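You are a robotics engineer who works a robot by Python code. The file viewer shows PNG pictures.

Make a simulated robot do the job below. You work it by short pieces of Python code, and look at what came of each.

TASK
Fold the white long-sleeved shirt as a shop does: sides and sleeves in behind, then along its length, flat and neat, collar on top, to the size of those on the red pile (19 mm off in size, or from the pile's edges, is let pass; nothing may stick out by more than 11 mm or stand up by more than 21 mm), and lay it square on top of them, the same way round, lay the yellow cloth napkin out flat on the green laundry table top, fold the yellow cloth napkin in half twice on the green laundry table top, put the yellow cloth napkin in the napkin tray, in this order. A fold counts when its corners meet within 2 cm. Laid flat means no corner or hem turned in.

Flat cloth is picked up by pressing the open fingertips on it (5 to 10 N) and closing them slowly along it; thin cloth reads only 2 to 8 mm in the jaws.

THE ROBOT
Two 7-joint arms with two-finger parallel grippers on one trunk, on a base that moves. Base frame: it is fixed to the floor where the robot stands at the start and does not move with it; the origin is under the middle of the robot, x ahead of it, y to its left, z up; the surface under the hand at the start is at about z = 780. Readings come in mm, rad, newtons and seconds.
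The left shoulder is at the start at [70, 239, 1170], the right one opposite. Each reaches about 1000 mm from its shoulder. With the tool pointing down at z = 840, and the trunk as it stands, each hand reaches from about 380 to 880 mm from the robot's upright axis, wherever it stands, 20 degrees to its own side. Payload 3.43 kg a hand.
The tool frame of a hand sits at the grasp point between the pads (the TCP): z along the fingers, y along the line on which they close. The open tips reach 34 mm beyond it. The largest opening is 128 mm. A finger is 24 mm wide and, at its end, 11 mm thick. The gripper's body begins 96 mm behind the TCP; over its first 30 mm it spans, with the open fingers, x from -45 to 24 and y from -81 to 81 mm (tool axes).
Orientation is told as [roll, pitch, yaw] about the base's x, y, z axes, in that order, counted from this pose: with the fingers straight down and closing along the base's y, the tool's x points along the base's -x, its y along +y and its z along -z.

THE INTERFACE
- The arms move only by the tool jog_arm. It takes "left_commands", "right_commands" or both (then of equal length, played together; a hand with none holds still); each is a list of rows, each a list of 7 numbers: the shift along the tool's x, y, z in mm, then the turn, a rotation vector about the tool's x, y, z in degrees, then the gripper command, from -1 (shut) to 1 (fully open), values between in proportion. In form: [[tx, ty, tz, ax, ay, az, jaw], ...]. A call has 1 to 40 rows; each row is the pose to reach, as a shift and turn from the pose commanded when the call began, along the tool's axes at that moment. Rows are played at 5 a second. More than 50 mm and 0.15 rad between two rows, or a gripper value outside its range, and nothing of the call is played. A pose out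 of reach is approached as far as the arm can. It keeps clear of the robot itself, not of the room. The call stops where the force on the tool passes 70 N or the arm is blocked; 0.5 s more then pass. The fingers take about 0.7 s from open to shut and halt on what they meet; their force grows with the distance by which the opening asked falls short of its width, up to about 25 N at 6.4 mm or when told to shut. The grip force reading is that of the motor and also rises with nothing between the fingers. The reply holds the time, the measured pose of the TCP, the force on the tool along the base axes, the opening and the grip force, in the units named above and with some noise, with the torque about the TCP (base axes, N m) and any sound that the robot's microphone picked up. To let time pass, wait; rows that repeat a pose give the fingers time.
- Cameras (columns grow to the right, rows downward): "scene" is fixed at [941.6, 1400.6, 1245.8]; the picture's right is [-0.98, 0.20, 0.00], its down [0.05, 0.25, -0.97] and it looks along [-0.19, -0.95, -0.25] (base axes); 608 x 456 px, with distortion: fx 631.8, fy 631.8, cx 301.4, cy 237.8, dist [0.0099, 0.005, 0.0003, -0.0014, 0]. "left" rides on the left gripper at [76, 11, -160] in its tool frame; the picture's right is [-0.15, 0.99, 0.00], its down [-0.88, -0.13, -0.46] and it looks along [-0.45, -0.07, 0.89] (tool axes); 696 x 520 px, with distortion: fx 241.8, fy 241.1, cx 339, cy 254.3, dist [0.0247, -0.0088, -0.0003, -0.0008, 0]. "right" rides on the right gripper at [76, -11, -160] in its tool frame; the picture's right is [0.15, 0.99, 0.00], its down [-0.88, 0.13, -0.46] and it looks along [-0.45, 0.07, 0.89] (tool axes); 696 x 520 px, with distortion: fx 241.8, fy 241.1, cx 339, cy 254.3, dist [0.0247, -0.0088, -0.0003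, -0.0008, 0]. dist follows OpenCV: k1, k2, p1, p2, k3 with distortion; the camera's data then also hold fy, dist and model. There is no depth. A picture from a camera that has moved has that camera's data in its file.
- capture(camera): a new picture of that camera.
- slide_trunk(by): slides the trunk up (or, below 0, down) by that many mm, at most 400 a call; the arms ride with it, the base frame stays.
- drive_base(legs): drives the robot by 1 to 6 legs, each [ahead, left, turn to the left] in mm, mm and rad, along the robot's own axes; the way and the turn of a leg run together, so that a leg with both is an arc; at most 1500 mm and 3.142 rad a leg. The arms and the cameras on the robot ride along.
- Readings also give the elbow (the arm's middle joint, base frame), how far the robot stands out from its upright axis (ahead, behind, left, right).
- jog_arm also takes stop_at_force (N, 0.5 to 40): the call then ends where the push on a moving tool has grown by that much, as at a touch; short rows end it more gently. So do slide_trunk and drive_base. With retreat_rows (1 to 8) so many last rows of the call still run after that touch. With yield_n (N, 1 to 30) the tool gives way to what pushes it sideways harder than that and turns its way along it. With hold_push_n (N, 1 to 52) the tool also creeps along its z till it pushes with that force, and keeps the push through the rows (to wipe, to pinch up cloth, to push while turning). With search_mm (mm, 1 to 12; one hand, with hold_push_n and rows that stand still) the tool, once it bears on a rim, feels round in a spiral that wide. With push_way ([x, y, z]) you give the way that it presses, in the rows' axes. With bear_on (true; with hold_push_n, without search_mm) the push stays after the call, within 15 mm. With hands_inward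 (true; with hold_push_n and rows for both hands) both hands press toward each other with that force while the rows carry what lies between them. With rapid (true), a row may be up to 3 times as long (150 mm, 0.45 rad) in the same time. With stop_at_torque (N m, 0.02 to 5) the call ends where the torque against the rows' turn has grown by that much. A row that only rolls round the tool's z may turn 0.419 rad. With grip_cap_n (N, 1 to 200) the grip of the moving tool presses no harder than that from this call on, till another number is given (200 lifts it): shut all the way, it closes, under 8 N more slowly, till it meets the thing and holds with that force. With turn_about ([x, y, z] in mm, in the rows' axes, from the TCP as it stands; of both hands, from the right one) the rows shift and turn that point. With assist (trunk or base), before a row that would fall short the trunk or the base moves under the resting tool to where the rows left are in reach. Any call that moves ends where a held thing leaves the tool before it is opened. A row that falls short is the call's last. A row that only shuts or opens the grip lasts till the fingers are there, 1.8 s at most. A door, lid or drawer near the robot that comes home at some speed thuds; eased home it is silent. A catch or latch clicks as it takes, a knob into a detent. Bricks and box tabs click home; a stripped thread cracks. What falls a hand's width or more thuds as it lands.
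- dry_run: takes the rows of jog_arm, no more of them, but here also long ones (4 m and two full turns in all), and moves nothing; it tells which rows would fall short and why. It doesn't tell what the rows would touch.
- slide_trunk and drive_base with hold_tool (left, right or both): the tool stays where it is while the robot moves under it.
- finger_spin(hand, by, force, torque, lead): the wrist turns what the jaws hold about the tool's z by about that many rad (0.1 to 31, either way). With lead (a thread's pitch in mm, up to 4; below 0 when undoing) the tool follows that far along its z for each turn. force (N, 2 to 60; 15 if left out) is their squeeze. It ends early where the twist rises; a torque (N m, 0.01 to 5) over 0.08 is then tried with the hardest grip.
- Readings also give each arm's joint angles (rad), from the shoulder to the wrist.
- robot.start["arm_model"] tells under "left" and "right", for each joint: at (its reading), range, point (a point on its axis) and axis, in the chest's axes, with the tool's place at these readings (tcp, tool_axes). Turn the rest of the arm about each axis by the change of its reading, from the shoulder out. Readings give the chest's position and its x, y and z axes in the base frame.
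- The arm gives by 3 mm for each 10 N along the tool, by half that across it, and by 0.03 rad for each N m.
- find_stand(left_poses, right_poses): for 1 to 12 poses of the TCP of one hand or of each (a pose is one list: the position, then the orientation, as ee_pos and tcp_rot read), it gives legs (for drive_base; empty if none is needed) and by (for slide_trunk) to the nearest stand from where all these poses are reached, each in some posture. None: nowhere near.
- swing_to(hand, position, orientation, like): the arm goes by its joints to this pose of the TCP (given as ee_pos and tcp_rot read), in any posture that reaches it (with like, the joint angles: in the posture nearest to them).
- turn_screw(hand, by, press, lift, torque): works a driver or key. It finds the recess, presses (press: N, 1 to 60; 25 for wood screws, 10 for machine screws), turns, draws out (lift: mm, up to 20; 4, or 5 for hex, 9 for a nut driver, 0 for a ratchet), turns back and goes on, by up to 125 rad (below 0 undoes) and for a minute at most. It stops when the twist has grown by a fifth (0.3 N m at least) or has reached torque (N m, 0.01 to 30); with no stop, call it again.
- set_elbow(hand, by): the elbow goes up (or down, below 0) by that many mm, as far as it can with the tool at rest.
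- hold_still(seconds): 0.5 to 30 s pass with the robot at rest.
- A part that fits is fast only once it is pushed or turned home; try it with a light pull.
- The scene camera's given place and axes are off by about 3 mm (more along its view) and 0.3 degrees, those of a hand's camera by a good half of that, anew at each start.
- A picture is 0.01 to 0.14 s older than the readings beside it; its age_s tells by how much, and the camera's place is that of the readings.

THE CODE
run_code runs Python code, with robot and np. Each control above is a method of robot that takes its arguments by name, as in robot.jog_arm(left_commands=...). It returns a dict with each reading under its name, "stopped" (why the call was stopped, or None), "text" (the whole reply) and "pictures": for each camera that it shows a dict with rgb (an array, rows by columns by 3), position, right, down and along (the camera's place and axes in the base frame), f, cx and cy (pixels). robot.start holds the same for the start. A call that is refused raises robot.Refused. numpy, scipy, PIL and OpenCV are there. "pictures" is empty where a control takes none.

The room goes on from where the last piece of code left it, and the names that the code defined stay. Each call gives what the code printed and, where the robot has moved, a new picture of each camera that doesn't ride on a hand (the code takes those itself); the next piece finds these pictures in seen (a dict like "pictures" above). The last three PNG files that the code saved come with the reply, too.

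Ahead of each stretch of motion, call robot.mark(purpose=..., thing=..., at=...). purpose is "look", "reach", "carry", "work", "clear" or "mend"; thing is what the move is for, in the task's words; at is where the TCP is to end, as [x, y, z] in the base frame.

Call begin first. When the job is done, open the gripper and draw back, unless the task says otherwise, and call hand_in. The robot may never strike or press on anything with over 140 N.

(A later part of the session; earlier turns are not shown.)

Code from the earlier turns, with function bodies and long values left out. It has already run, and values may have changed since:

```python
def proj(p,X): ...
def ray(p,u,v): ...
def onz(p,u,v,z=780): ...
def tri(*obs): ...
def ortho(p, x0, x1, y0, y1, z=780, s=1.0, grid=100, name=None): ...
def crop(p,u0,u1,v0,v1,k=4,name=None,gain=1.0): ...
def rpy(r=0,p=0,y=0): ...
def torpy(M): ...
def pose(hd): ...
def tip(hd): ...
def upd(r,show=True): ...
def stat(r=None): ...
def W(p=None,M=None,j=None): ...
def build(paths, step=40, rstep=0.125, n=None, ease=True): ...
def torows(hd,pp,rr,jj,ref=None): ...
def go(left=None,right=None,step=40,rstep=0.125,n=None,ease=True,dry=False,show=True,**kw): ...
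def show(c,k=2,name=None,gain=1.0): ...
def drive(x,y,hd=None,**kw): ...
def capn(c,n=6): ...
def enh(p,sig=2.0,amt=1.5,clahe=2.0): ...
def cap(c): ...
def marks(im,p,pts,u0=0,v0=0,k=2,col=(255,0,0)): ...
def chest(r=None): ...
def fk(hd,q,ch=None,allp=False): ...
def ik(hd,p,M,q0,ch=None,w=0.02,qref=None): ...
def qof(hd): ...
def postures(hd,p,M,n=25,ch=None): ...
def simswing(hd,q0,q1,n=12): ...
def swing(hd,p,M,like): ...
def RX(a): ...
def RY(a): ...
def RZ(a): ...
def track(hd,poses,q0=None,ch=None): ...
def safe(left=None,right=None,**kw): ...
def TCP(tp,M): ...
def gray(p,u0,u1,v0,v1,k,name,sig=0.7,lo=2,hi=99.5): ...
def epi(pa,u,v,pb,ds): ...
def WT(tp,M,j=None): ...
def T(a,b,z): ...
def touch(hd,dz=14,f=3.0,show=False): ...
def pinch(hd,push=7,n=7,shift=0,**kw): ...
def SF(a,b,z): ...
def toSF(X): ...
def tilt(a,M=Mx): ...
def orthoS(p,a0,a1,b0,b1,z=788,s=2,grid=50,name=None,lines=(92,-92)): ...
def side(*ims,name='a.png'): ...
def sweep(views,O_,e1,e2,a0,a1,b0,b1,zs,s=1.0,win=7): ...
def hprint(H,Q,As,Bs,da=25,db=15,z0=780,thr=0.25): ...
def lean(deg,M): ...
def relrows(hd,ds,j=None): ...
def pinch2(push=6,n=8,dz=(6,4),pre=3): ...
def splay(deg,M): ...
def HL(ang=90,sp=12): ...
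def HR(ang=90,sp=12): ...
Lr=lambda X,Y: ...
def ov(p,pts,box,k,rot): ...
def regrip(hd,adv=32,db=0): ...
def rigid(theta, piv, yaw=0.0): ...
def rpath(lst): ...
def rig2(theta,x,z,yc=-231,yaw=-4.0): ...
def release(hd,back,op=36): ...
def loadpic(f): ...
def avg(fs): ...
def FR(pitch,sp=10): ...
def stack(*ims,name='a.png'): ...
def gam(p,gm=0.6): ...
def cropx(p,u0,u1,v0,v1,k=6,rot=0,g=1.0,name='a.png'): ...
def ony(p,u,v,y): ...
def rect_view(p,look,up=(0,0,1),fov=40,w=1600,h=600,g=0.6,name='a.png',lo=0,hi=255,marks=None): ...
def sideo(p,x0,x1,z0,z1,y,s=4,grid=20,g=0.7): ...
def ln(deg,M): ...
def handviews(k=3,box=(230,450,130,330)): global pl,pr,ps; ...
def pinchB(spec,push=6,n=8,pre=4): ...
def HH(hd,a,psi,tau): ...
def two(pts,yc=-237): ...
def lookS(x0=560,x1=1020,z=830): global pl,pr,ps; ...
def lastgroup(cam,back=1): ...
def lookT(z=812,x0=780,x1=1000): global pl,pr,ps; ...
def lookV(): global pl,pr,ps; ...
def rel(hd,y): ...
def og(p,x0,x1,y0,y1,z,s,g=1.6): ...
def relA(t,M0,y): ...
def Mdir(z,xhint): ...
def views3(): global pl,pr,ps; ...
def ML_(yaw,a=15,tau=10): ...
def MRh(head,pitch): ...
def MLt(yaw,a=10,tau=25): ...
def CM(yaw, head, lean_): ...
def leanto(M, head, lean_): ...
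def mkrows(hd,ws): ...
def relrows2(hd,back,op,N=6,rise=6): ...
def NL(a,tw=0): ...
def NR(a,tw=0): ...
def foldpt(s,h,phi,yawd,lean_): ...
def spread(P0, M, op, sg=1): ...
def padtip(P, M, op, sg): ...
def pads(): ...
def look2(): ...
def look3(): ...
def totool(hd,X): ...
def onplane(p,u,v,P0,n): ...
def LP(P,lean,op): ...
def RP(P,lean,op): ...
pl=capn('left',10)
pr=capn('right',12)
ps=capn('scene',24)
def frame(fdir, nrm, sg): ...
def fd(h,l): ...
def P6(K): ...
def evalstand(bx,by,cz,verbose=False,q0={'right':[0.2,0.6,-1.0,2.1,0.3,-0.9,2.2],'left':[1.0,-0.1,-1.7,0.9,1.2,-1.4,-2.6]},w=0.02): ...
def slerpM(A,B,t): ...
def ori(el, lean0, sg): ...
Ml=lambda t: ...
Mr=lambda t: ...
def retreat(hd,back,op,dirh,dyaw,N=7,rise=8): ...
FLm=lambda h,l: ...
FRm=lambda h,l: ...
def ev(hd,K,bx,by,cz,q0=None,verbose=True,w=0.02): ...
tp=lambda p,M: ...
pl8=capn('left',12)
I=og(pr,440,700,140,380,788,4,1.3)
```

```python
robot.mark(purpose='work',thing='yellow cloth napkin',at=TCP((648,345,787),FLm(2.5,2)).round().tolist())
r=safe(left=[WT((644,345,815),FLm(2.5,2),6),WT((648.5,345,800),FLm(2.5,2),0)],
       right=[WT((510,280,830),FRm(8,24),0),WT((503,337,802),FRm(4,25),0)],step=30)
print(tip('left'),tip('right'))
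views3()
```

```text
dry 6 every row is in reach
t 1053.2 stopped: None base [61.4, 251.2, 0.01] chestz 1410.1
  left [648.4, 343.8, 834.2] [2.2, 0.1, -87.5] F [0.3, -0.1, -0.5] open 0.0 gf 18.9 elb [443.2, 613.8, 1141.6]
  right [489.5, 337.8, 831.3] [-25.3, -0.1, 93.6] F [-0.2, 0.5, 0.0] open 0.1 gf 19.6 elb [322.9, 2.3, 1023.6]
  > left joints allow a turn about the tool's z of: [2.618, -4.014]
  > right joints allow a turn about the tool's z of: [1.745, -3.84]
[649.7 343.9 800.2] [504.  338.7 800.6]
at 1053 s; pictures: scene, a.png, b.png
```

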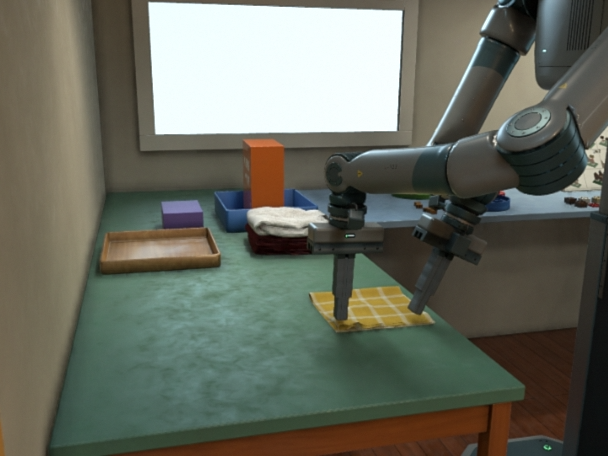

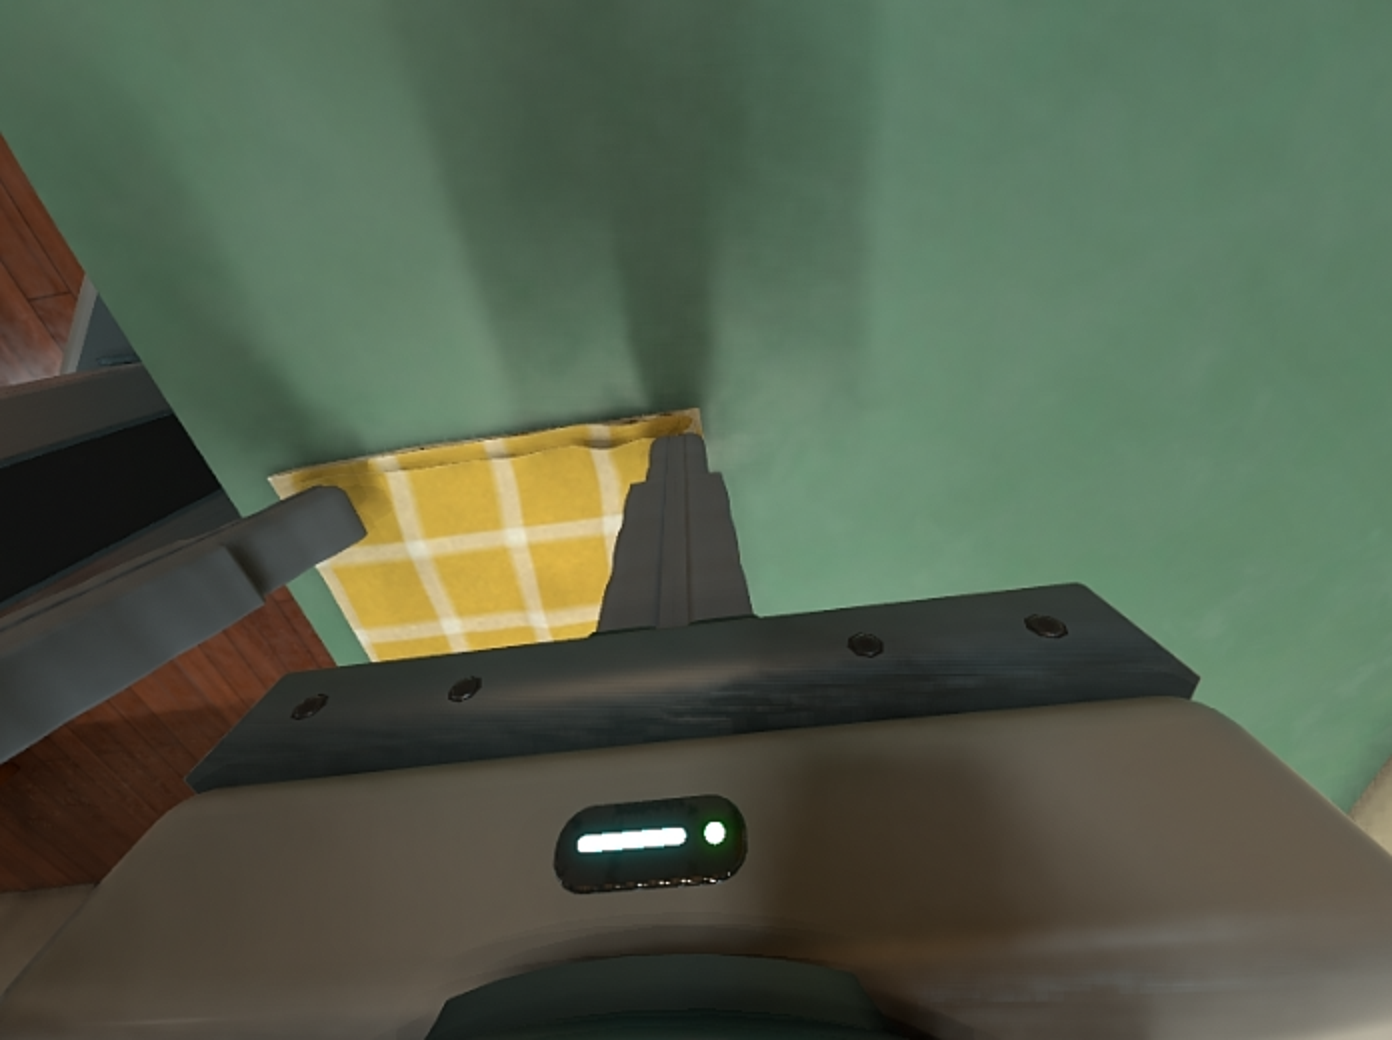

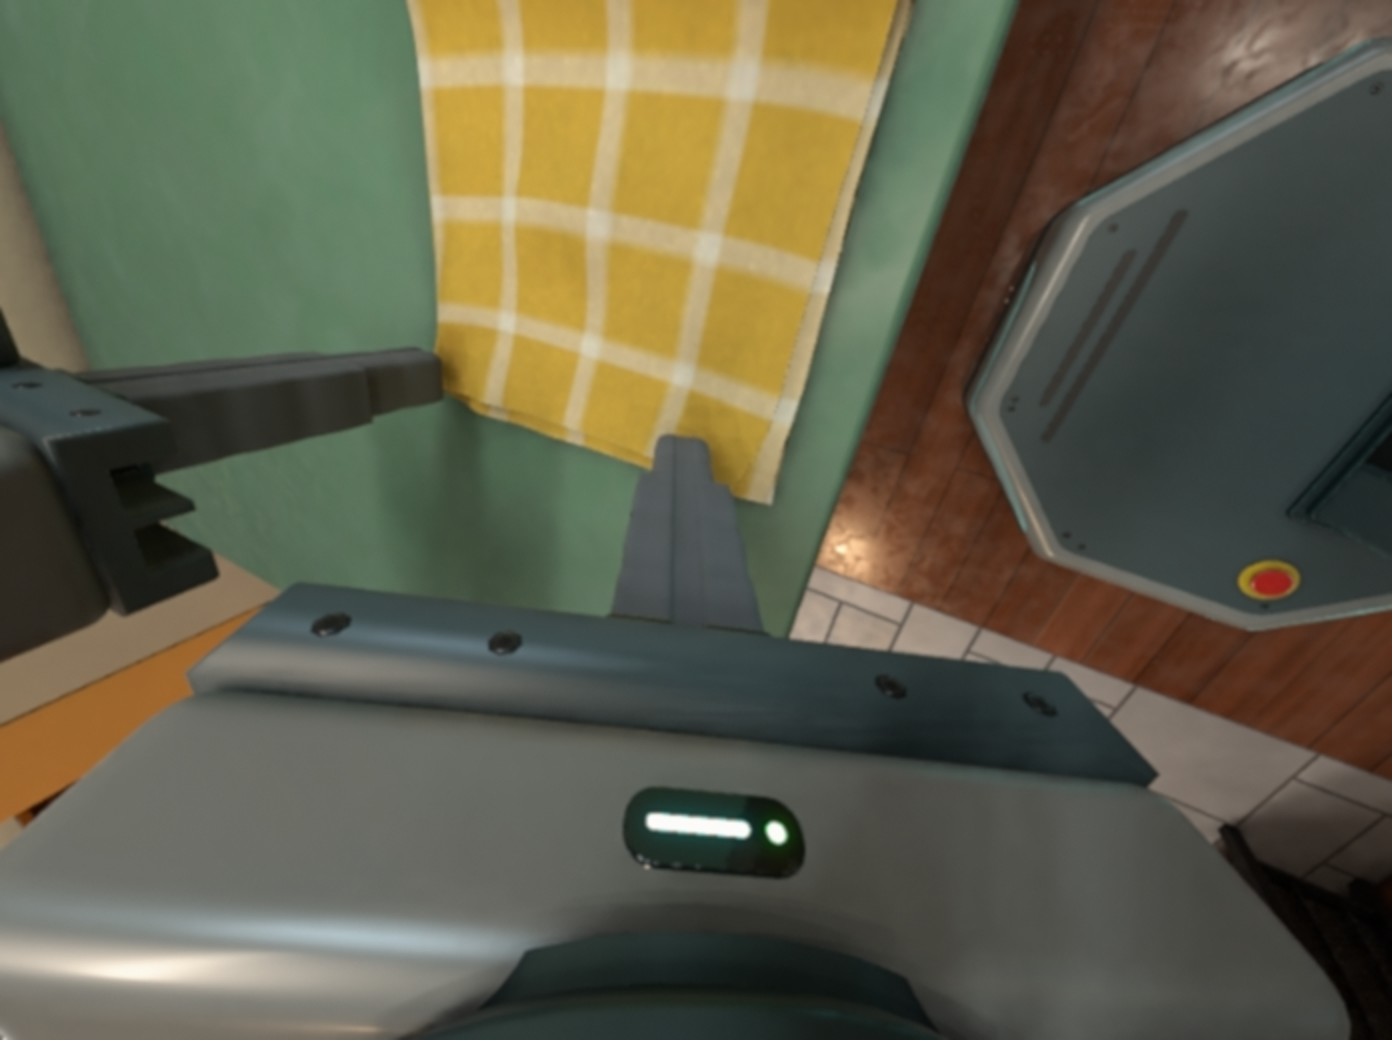

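```python
pr0=pr
robot.mark(purpose='work',thing='yellow cloth napkin',at=[648,344,819])
r=robot.jog_arm(left_commands=[[0,0,z,0,0,0,-1] for z in (5,9,12,13,13,13)],hold_push_n=9,bear_on=True); upd(r)
print(tip('left'),tip('right'))
views3()
cropx(pr,320,410,190,265,12,g=1.3,name='b.png')
cropx(pl,125,360,190,300,6,g=1.3,name='a.png')
```

```text
t 1054.6 stopped: None base [61.4, 251.2, 0.01] chestz 1409.9
  left [650.8, 344.7, 816.9] [1.9, 0.2, -87.7] F [-2.3, 1.1, 11.0] open 0.0 gf 20.0 elb [441.1, 602.9, 1136.1]
  right [489.6, 337.6, 831.1] [-25.3, -0.1, 93.7] F [-0.1, -0.2, -0.7] open 0.1 gf 19.9 elb [322.9, 0.1, 1021.8]
  > left joints allow a turn about the tool's z of: [2.618, -4.189]
[652.  344.8 782.9] [504.1 338.6 800.4]
at 1055 s; pictures: scene, b.png, a.png
```

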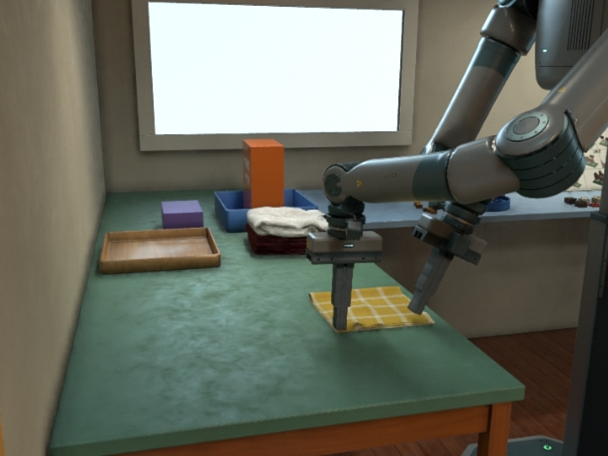

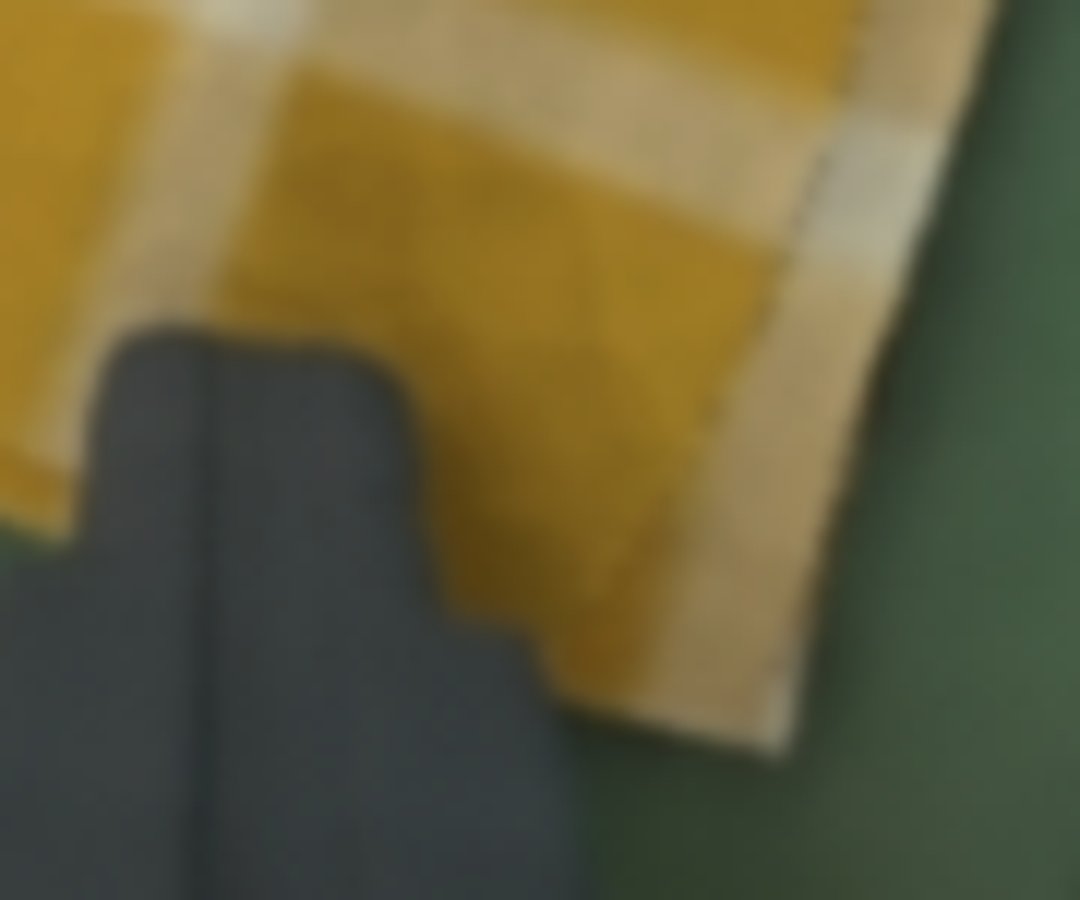

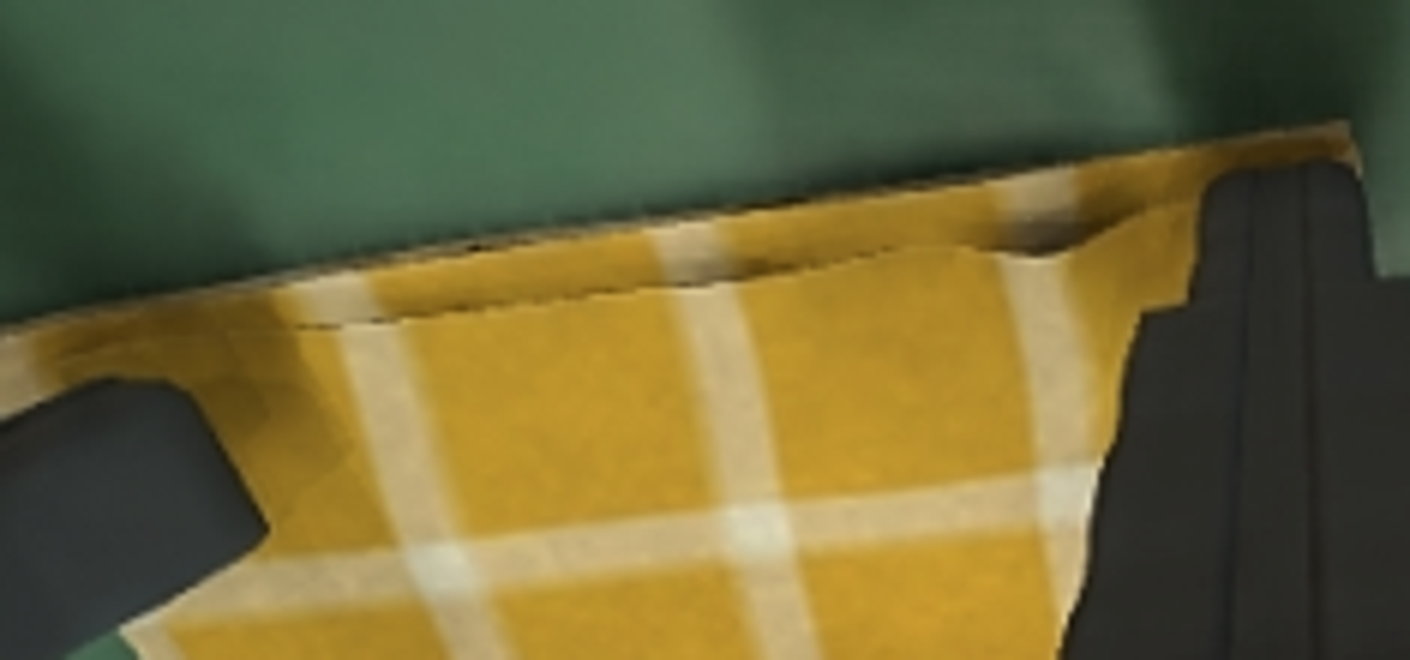

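```python
robot.mark(purpose='work',thing='yellow cloth napkin',at=[479,337,819])
p,M=pose('right'); d=np.array([-1,0.05,0])
rows=relrows('right',[[0,0,-4],[0,0,-7],[0,0,-9],[0,0,-9]]+[np.array([0,0,-9])+d*s for s in (2,4,6,8,10,10)],0)
r=robot.jog_arm(right_commands=rows,hold_push_n=3,push_way=(M.T@[0,0,-1]).tolist()); upd(r)
print(tip('left'),tip('right'))
views3()
cropx(pr,320,410,190,265,12,g=1.3,name='b.png')
cropx(pl,105,360,190,300,5,g=1.3,name='a.png')
```

```text
t 1057.3 stopped: None base [61.4, 251.2, 0.01] chestz 1409.9
  left [650.7, 344.8, 817.0] [2.1, 0.1, -87.6] F [-2.5, 0.4, 10.3] open 0.0 gf 19.4 elb [438.5, 602.9, 1134.8]
  right [481.3, 339.3, 818.7] [-25.5, 0.1, 93.8] F [1.5, -0.1, 2.6] open 0.1 gf 19.7 elb [314.2, -0.6, 1021.8]
  > right joints allow a turn about the tool's z of: [1.745, -3.84]
[652.  344.9 783. ] [495.9 340.2 788. ]
at 1057 s; pictures: scene, b.png, a.png
```

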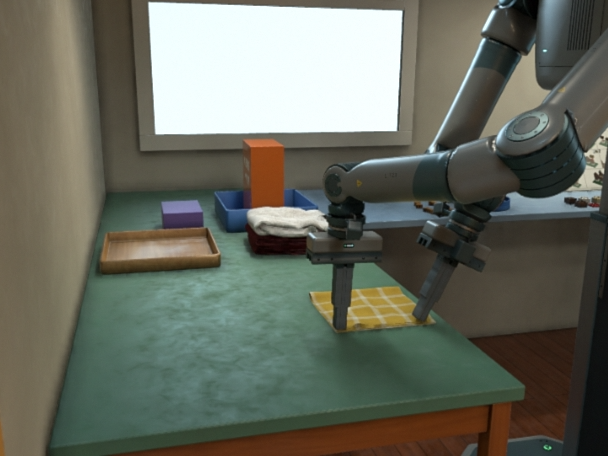

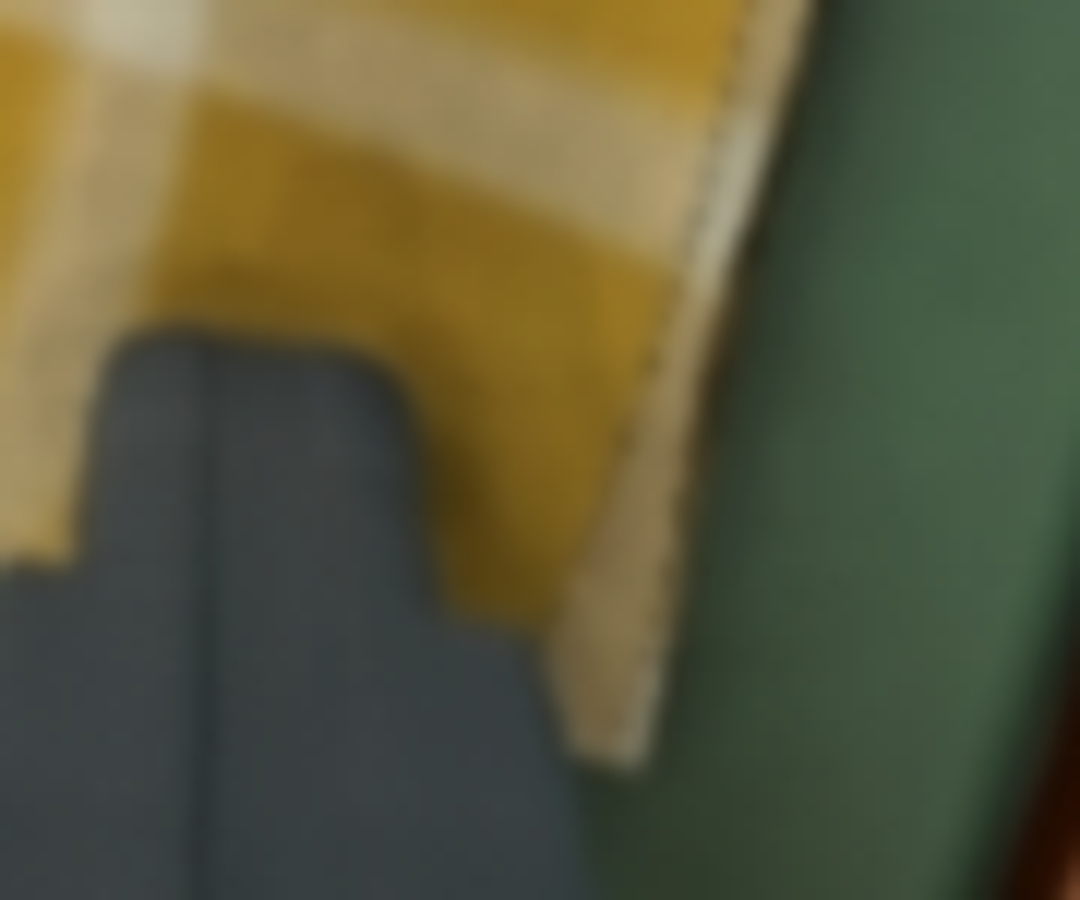

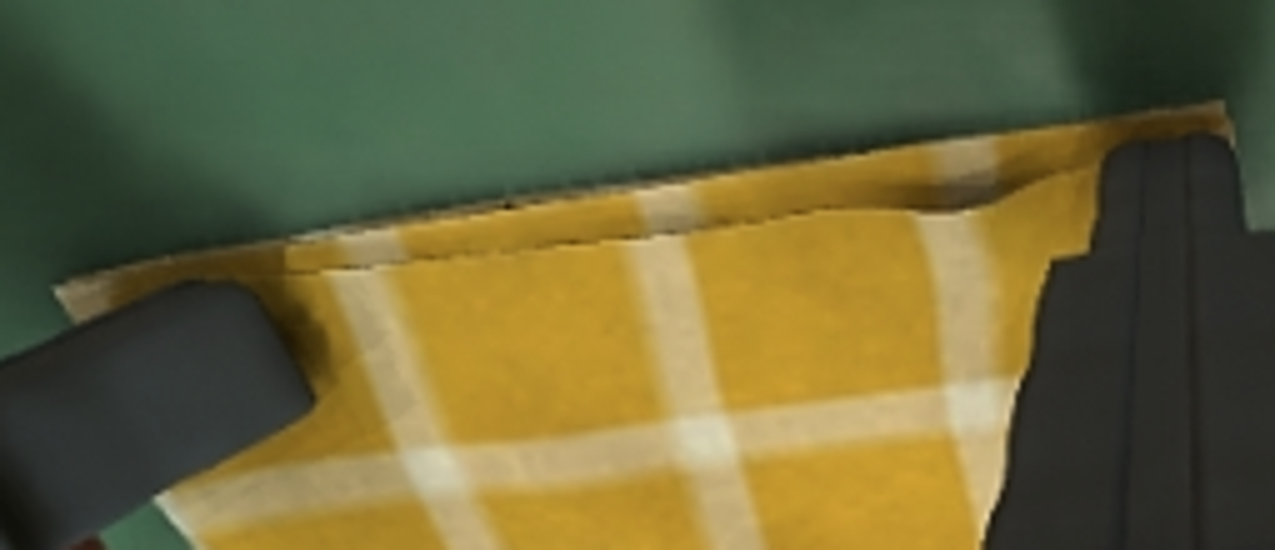

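```python
p,M=pose('right')
rows=relrows('right',[d*s for s in (2,4,5,5)],0)
r=robot.jog_arm(right_commands=rows,hold_push_n=3,push_way=(M.T@[0,0,-1]).tolist()); upd(r)
tl,tr=tip('left'),tip('right'); print(tl,tr)
robot.mark(purpose='clear',thing='yellow cloth napkin',at=TCP((535,325,825),FLm(0,20)).round().tolist())
r=safe(left=[WT(tl+[0,0,2],FLm(2.5,2),0),WT(tl+[0,0,14],FLm(2.5,2),0),WT((640,345,822),FLm(2,5),0),WT((600,338,828),FLm(0,12),0),WT((532,326,822),FLm(-2,20),0)],
       right=[WT(tr+[0,0,10],FRm(4,25),0),WT(tr+[0,-8,30],FRm(4,25),0),WT((505,270,830),FRm(6,23),0),WT((520,215,828),FRm(7,22),0),WT((535,203,822),FRm(7,20),0)],step=30)
print(tip('left'),tip('right'))
views3()
```

```text
t 1058.3 stopped: None base [61.4, 251.2, 0.01] chestz 1409.9
  left [650.6, 344.8, 817.0] [2.1, 0.1, -87.6] F [-2.0, 0.7, 10.0] open 0.0 gf 19.4 elb [442.5, 608.6, 1134.1]
  right [475.7, 338.0, 818.3] [-25.5, 0.1, 93.8] F [1.2, 0.4, 1.7] open 0.1 gf 19.7 elb [309.7, -0.9, 1019.4]
  > right joints allow a turn about the tool's z of: [1.745, -3.84]
[651.9 344.9 783. ] [490.3 338.9 787.6]
dry 9 every row is in reach
t 1060.6 stopped: None base [61.4, 251.2, 0.01] chestz 1409.3
  left [522.6, 326.0, 848.6] [20.1, -0.2, -91.7] F [-0.6, -0.1, 0.6] open 0.0 gf 19.5 elb [371.7, 661.0, 1099.3]
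  right [523.0, 200.0, 851.2] [-19.9, -0.3, 97.1] F [-0.1, -0.3, 0.2] open 0.1 gf 19.9 elb [329.7, -132.0, 1058.2]
  > left joints allow a turn about the tool's z of: [3.84, -3.491]
  > right joints allow a turn about the tool's z of: [2.618, -2.618]
[534.2 325.5 816.7] [534.5 201.6 819.2]
at 1061 s; pictures: scene, a.png, b.png
```

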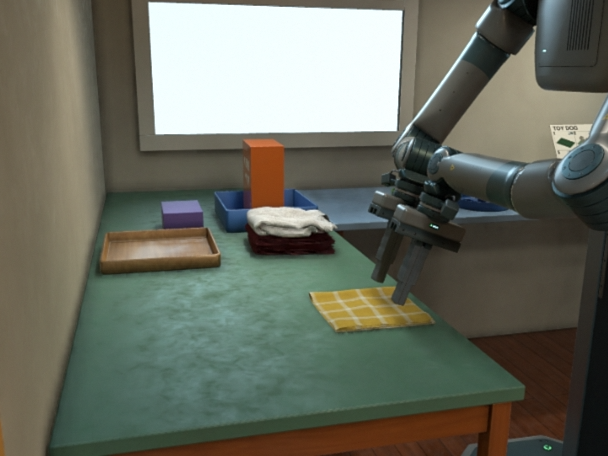

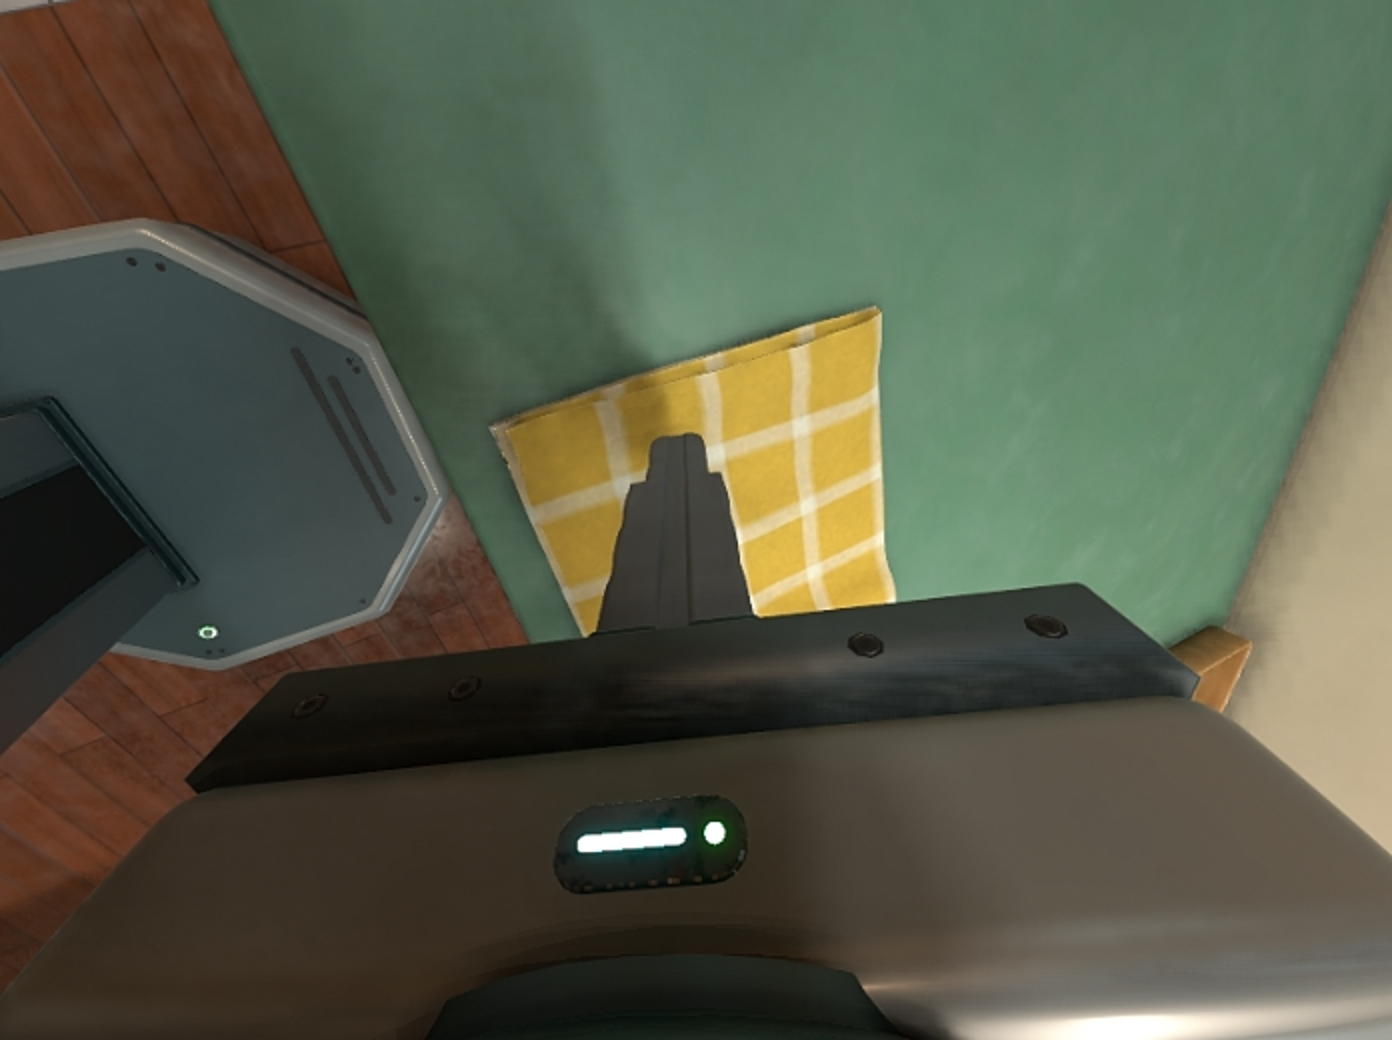

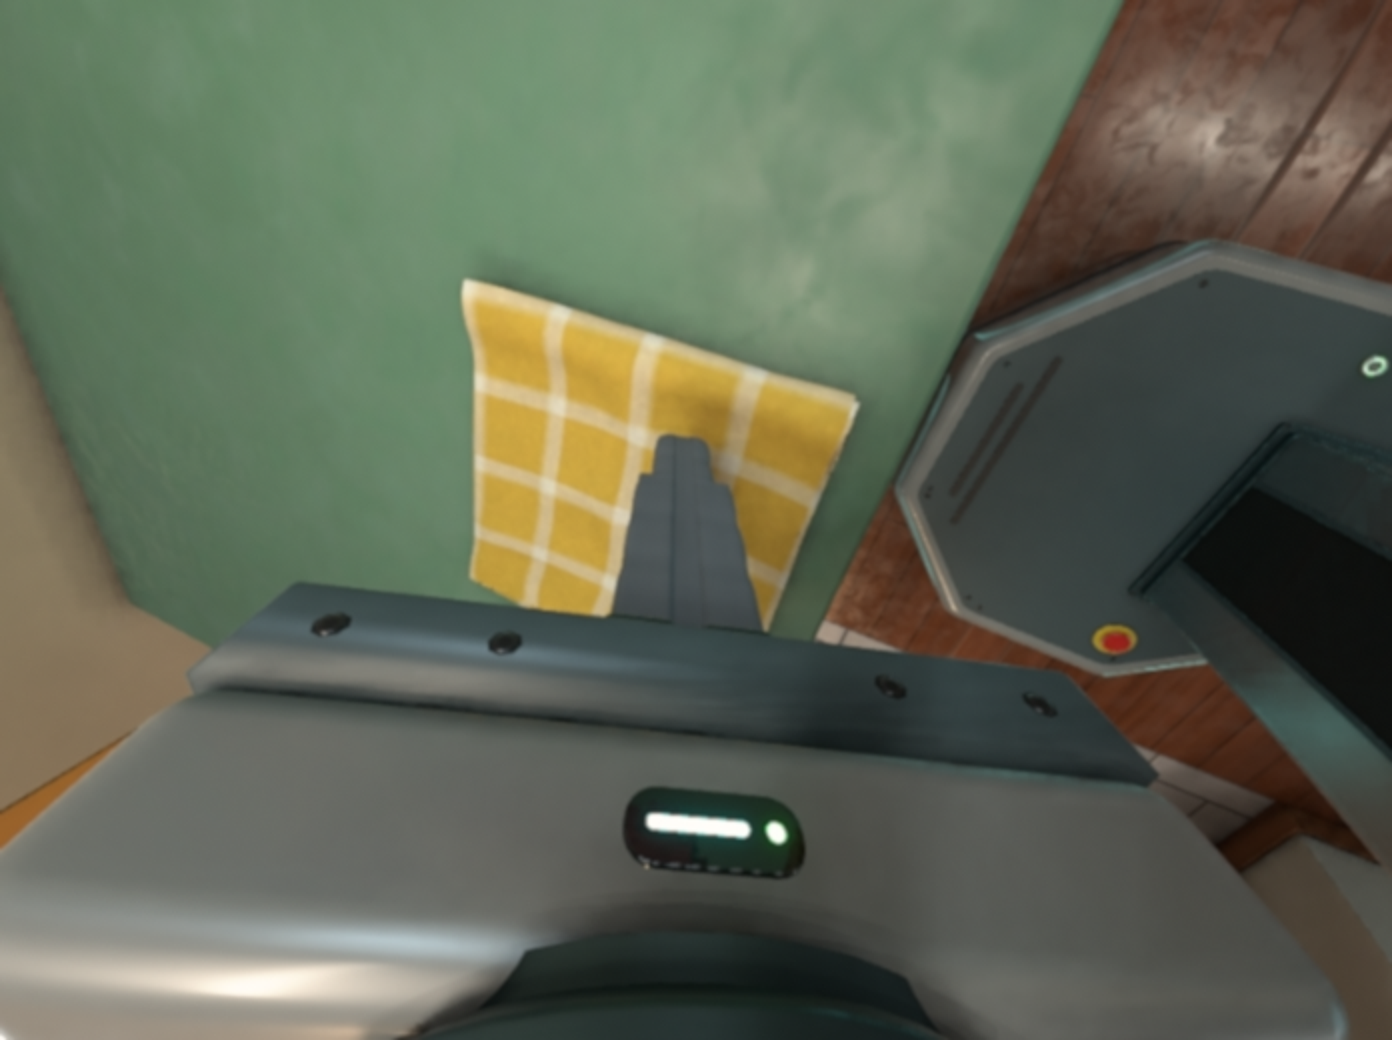

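```python
pl8=capn('left',12)
cropx(pl8,235,300,195,260,16,g=1.3,name='c.png')
og(pl8,420,700,140,400,785,4,1.3).save('a.png')
og(pr,420,700,140,400,785,4,1.3).save('b.png')
```

```text
at 1061 s; pictures: c.png, a.png, b.png
```

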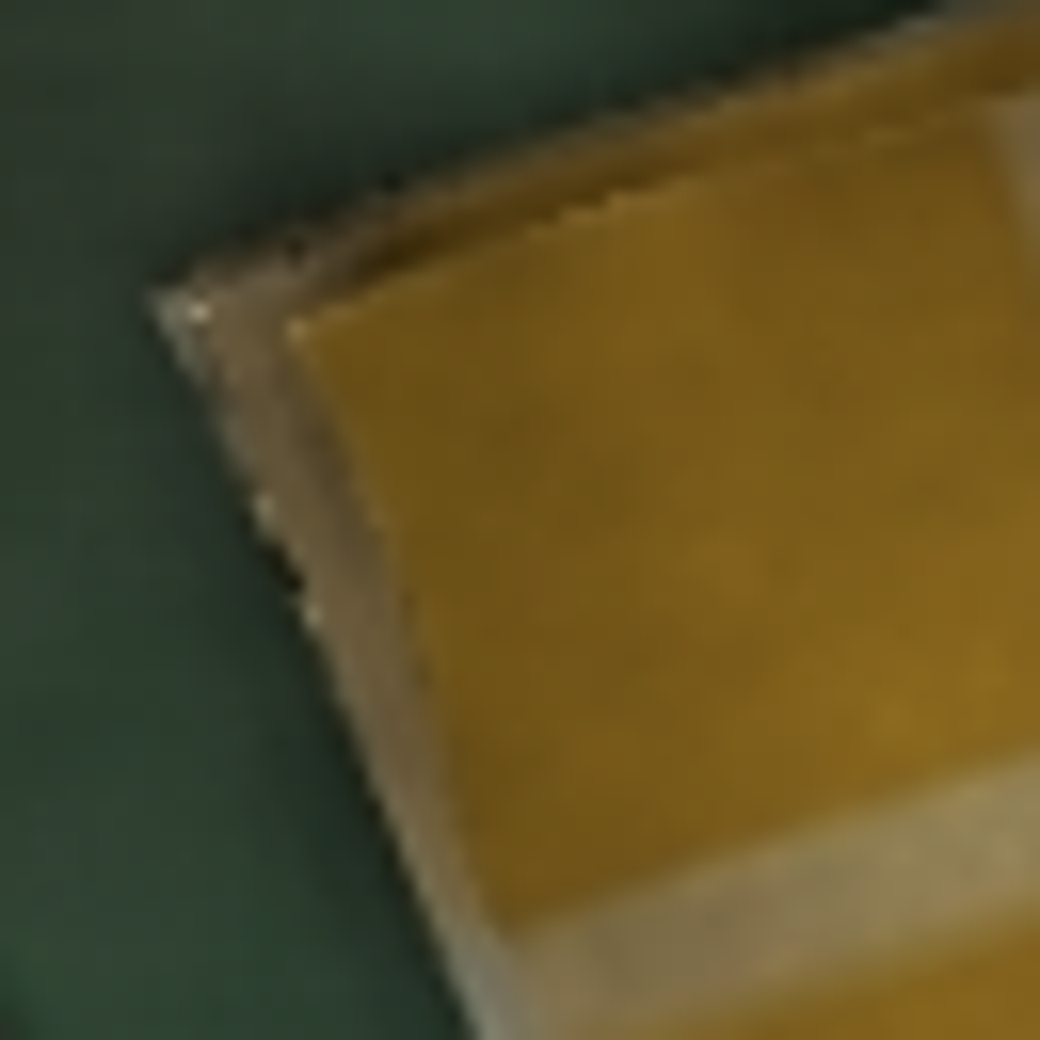

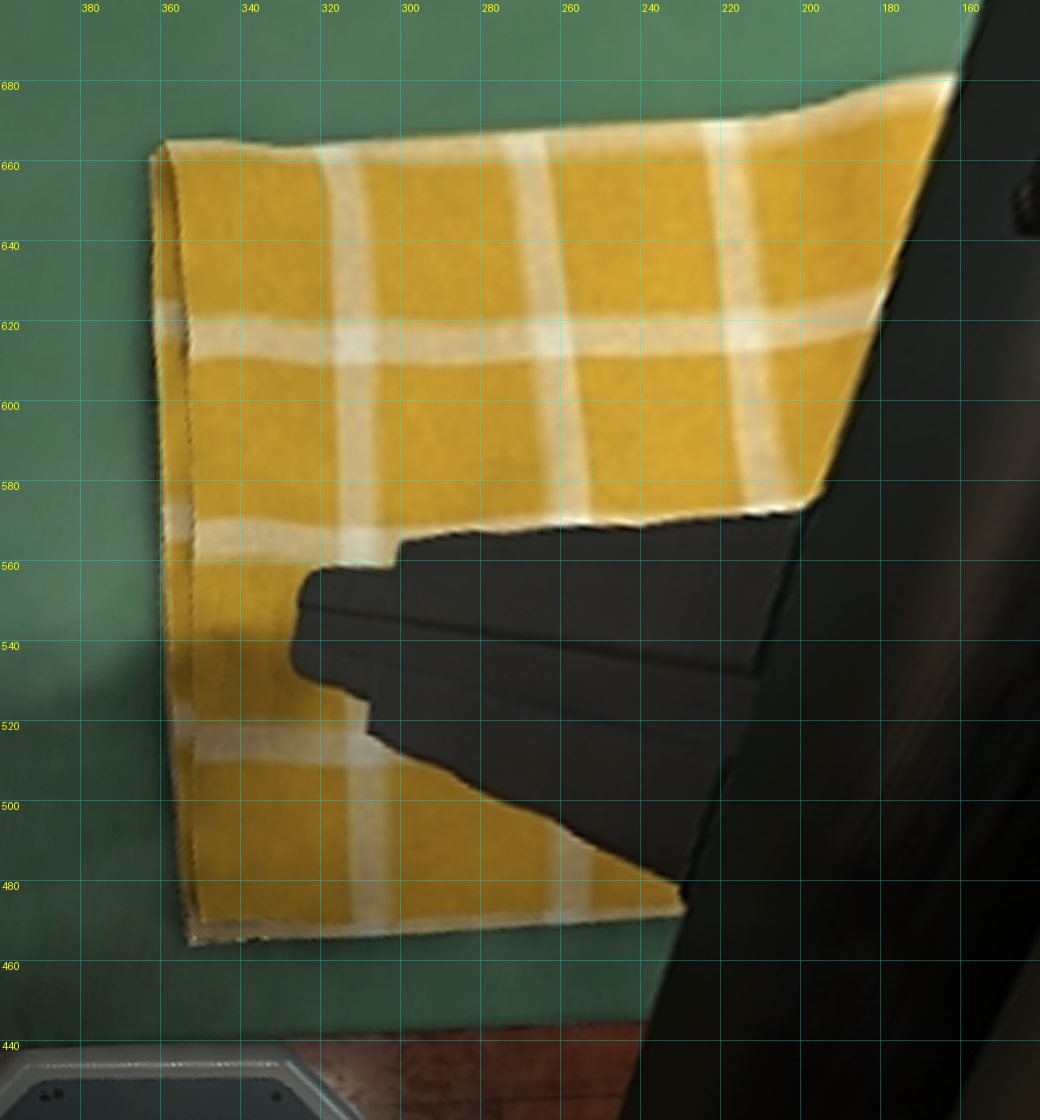

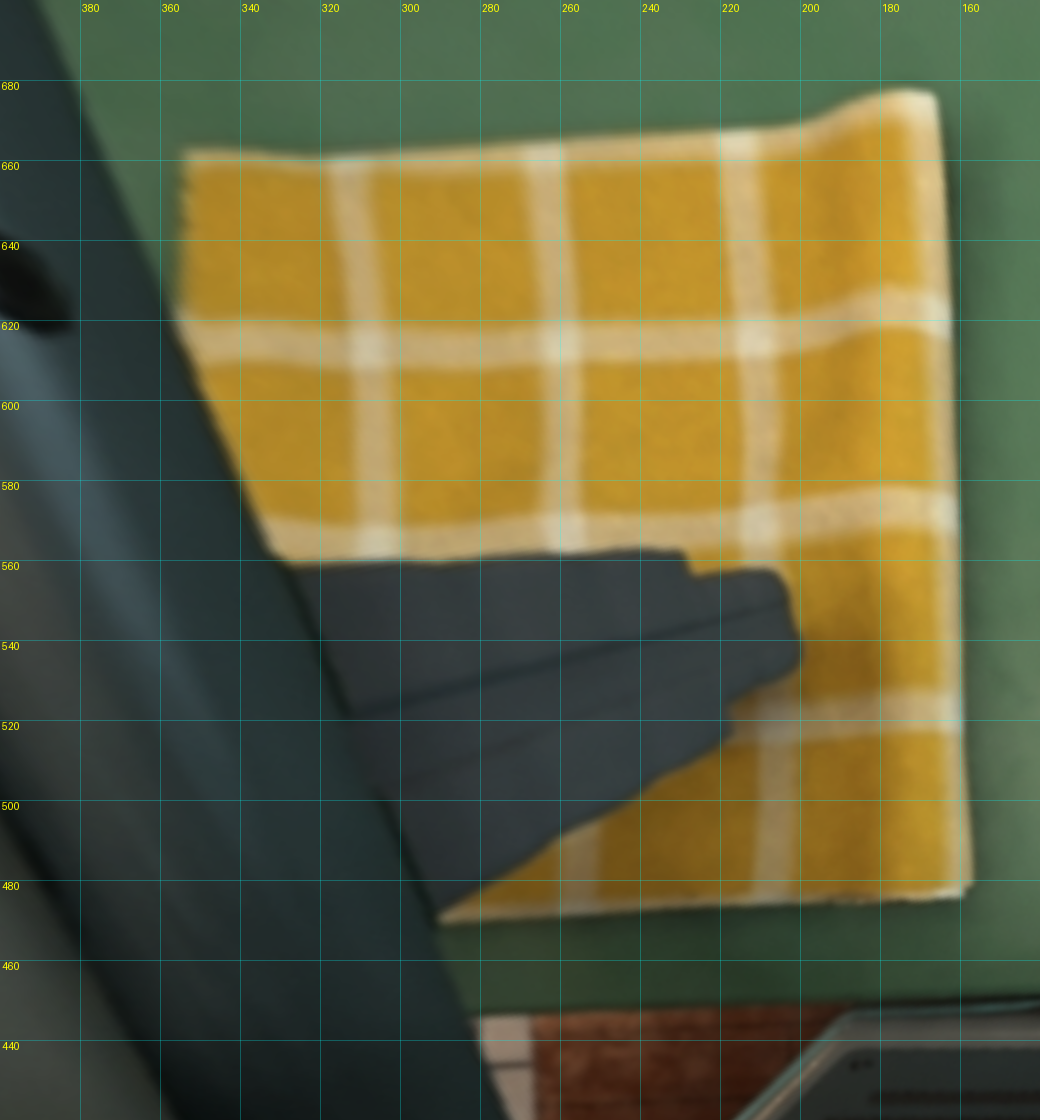

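```python
upd(robot.hold_still(seconds=1.5),False)
robot.mark(purpose='carry',thing='yellow cloth napkin',at=[471,323,819])
r=safe(left=WT((533,326,794),FLm(-2,20),0),right=WT((538,203,795),FRm(7,20),0),step=14,show=False)
print(tip('left'),tip('right'))
dd=np.array([-0.998,-0.058,0]); ss=[0,0,0,0,0,3,9,17,26,35,43,49,52,52]
zz=[-2,-4,-4,-4,-4]+[-4]*9
L=relrows('left',[dd*s+[0,0,z] for s,z in zip(ss,zz)],0); R=relrows('right',[dd*s+[0,0,z] for s,z in zip(ss,zz)],0)
r=robot.jog_arm(left_commands=L,right_commands=R,hold_push_n=4); upd(r)
print(tip('left'),tip('right'))
views3()
og(pl,380,680,130,400,785,4,1.3).save('a.png')
og(pr,380,680,130,400,785,4,1.3).save('b.png')
```

```text
dry 3 every row is in reach
[531.4 325.  794.8] [538.  204.2 794.6]
t 1066.5 stopped: None base [61.5, 251.2, 0.01] chestz 1410.2
  left [473.2, 320.1, 817.6] [20.7, 0.4, -92.3] F [3.1, -0.5, 11.7] open 0.0 gf 19.8 elb [347.9, 656.7, 1076.1]
  right [482.0, 202.5, 817.7] [-20.5, 0.1, 97.1] F [3.8, -0.3, 13.0] open 0.1 gf 19.2 elb [297.0, -129.7, 1038.4]
  > left joints allow a turn about the tool's z of: [2.618, -3.142]
  > right joints allow a turn about the tool's z of: [2.618, -3.84]
[485.2 319.8 785.8] [493.8 203.9 785.8]
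at 1067 s; pictures: scene, a.png, b.png
```

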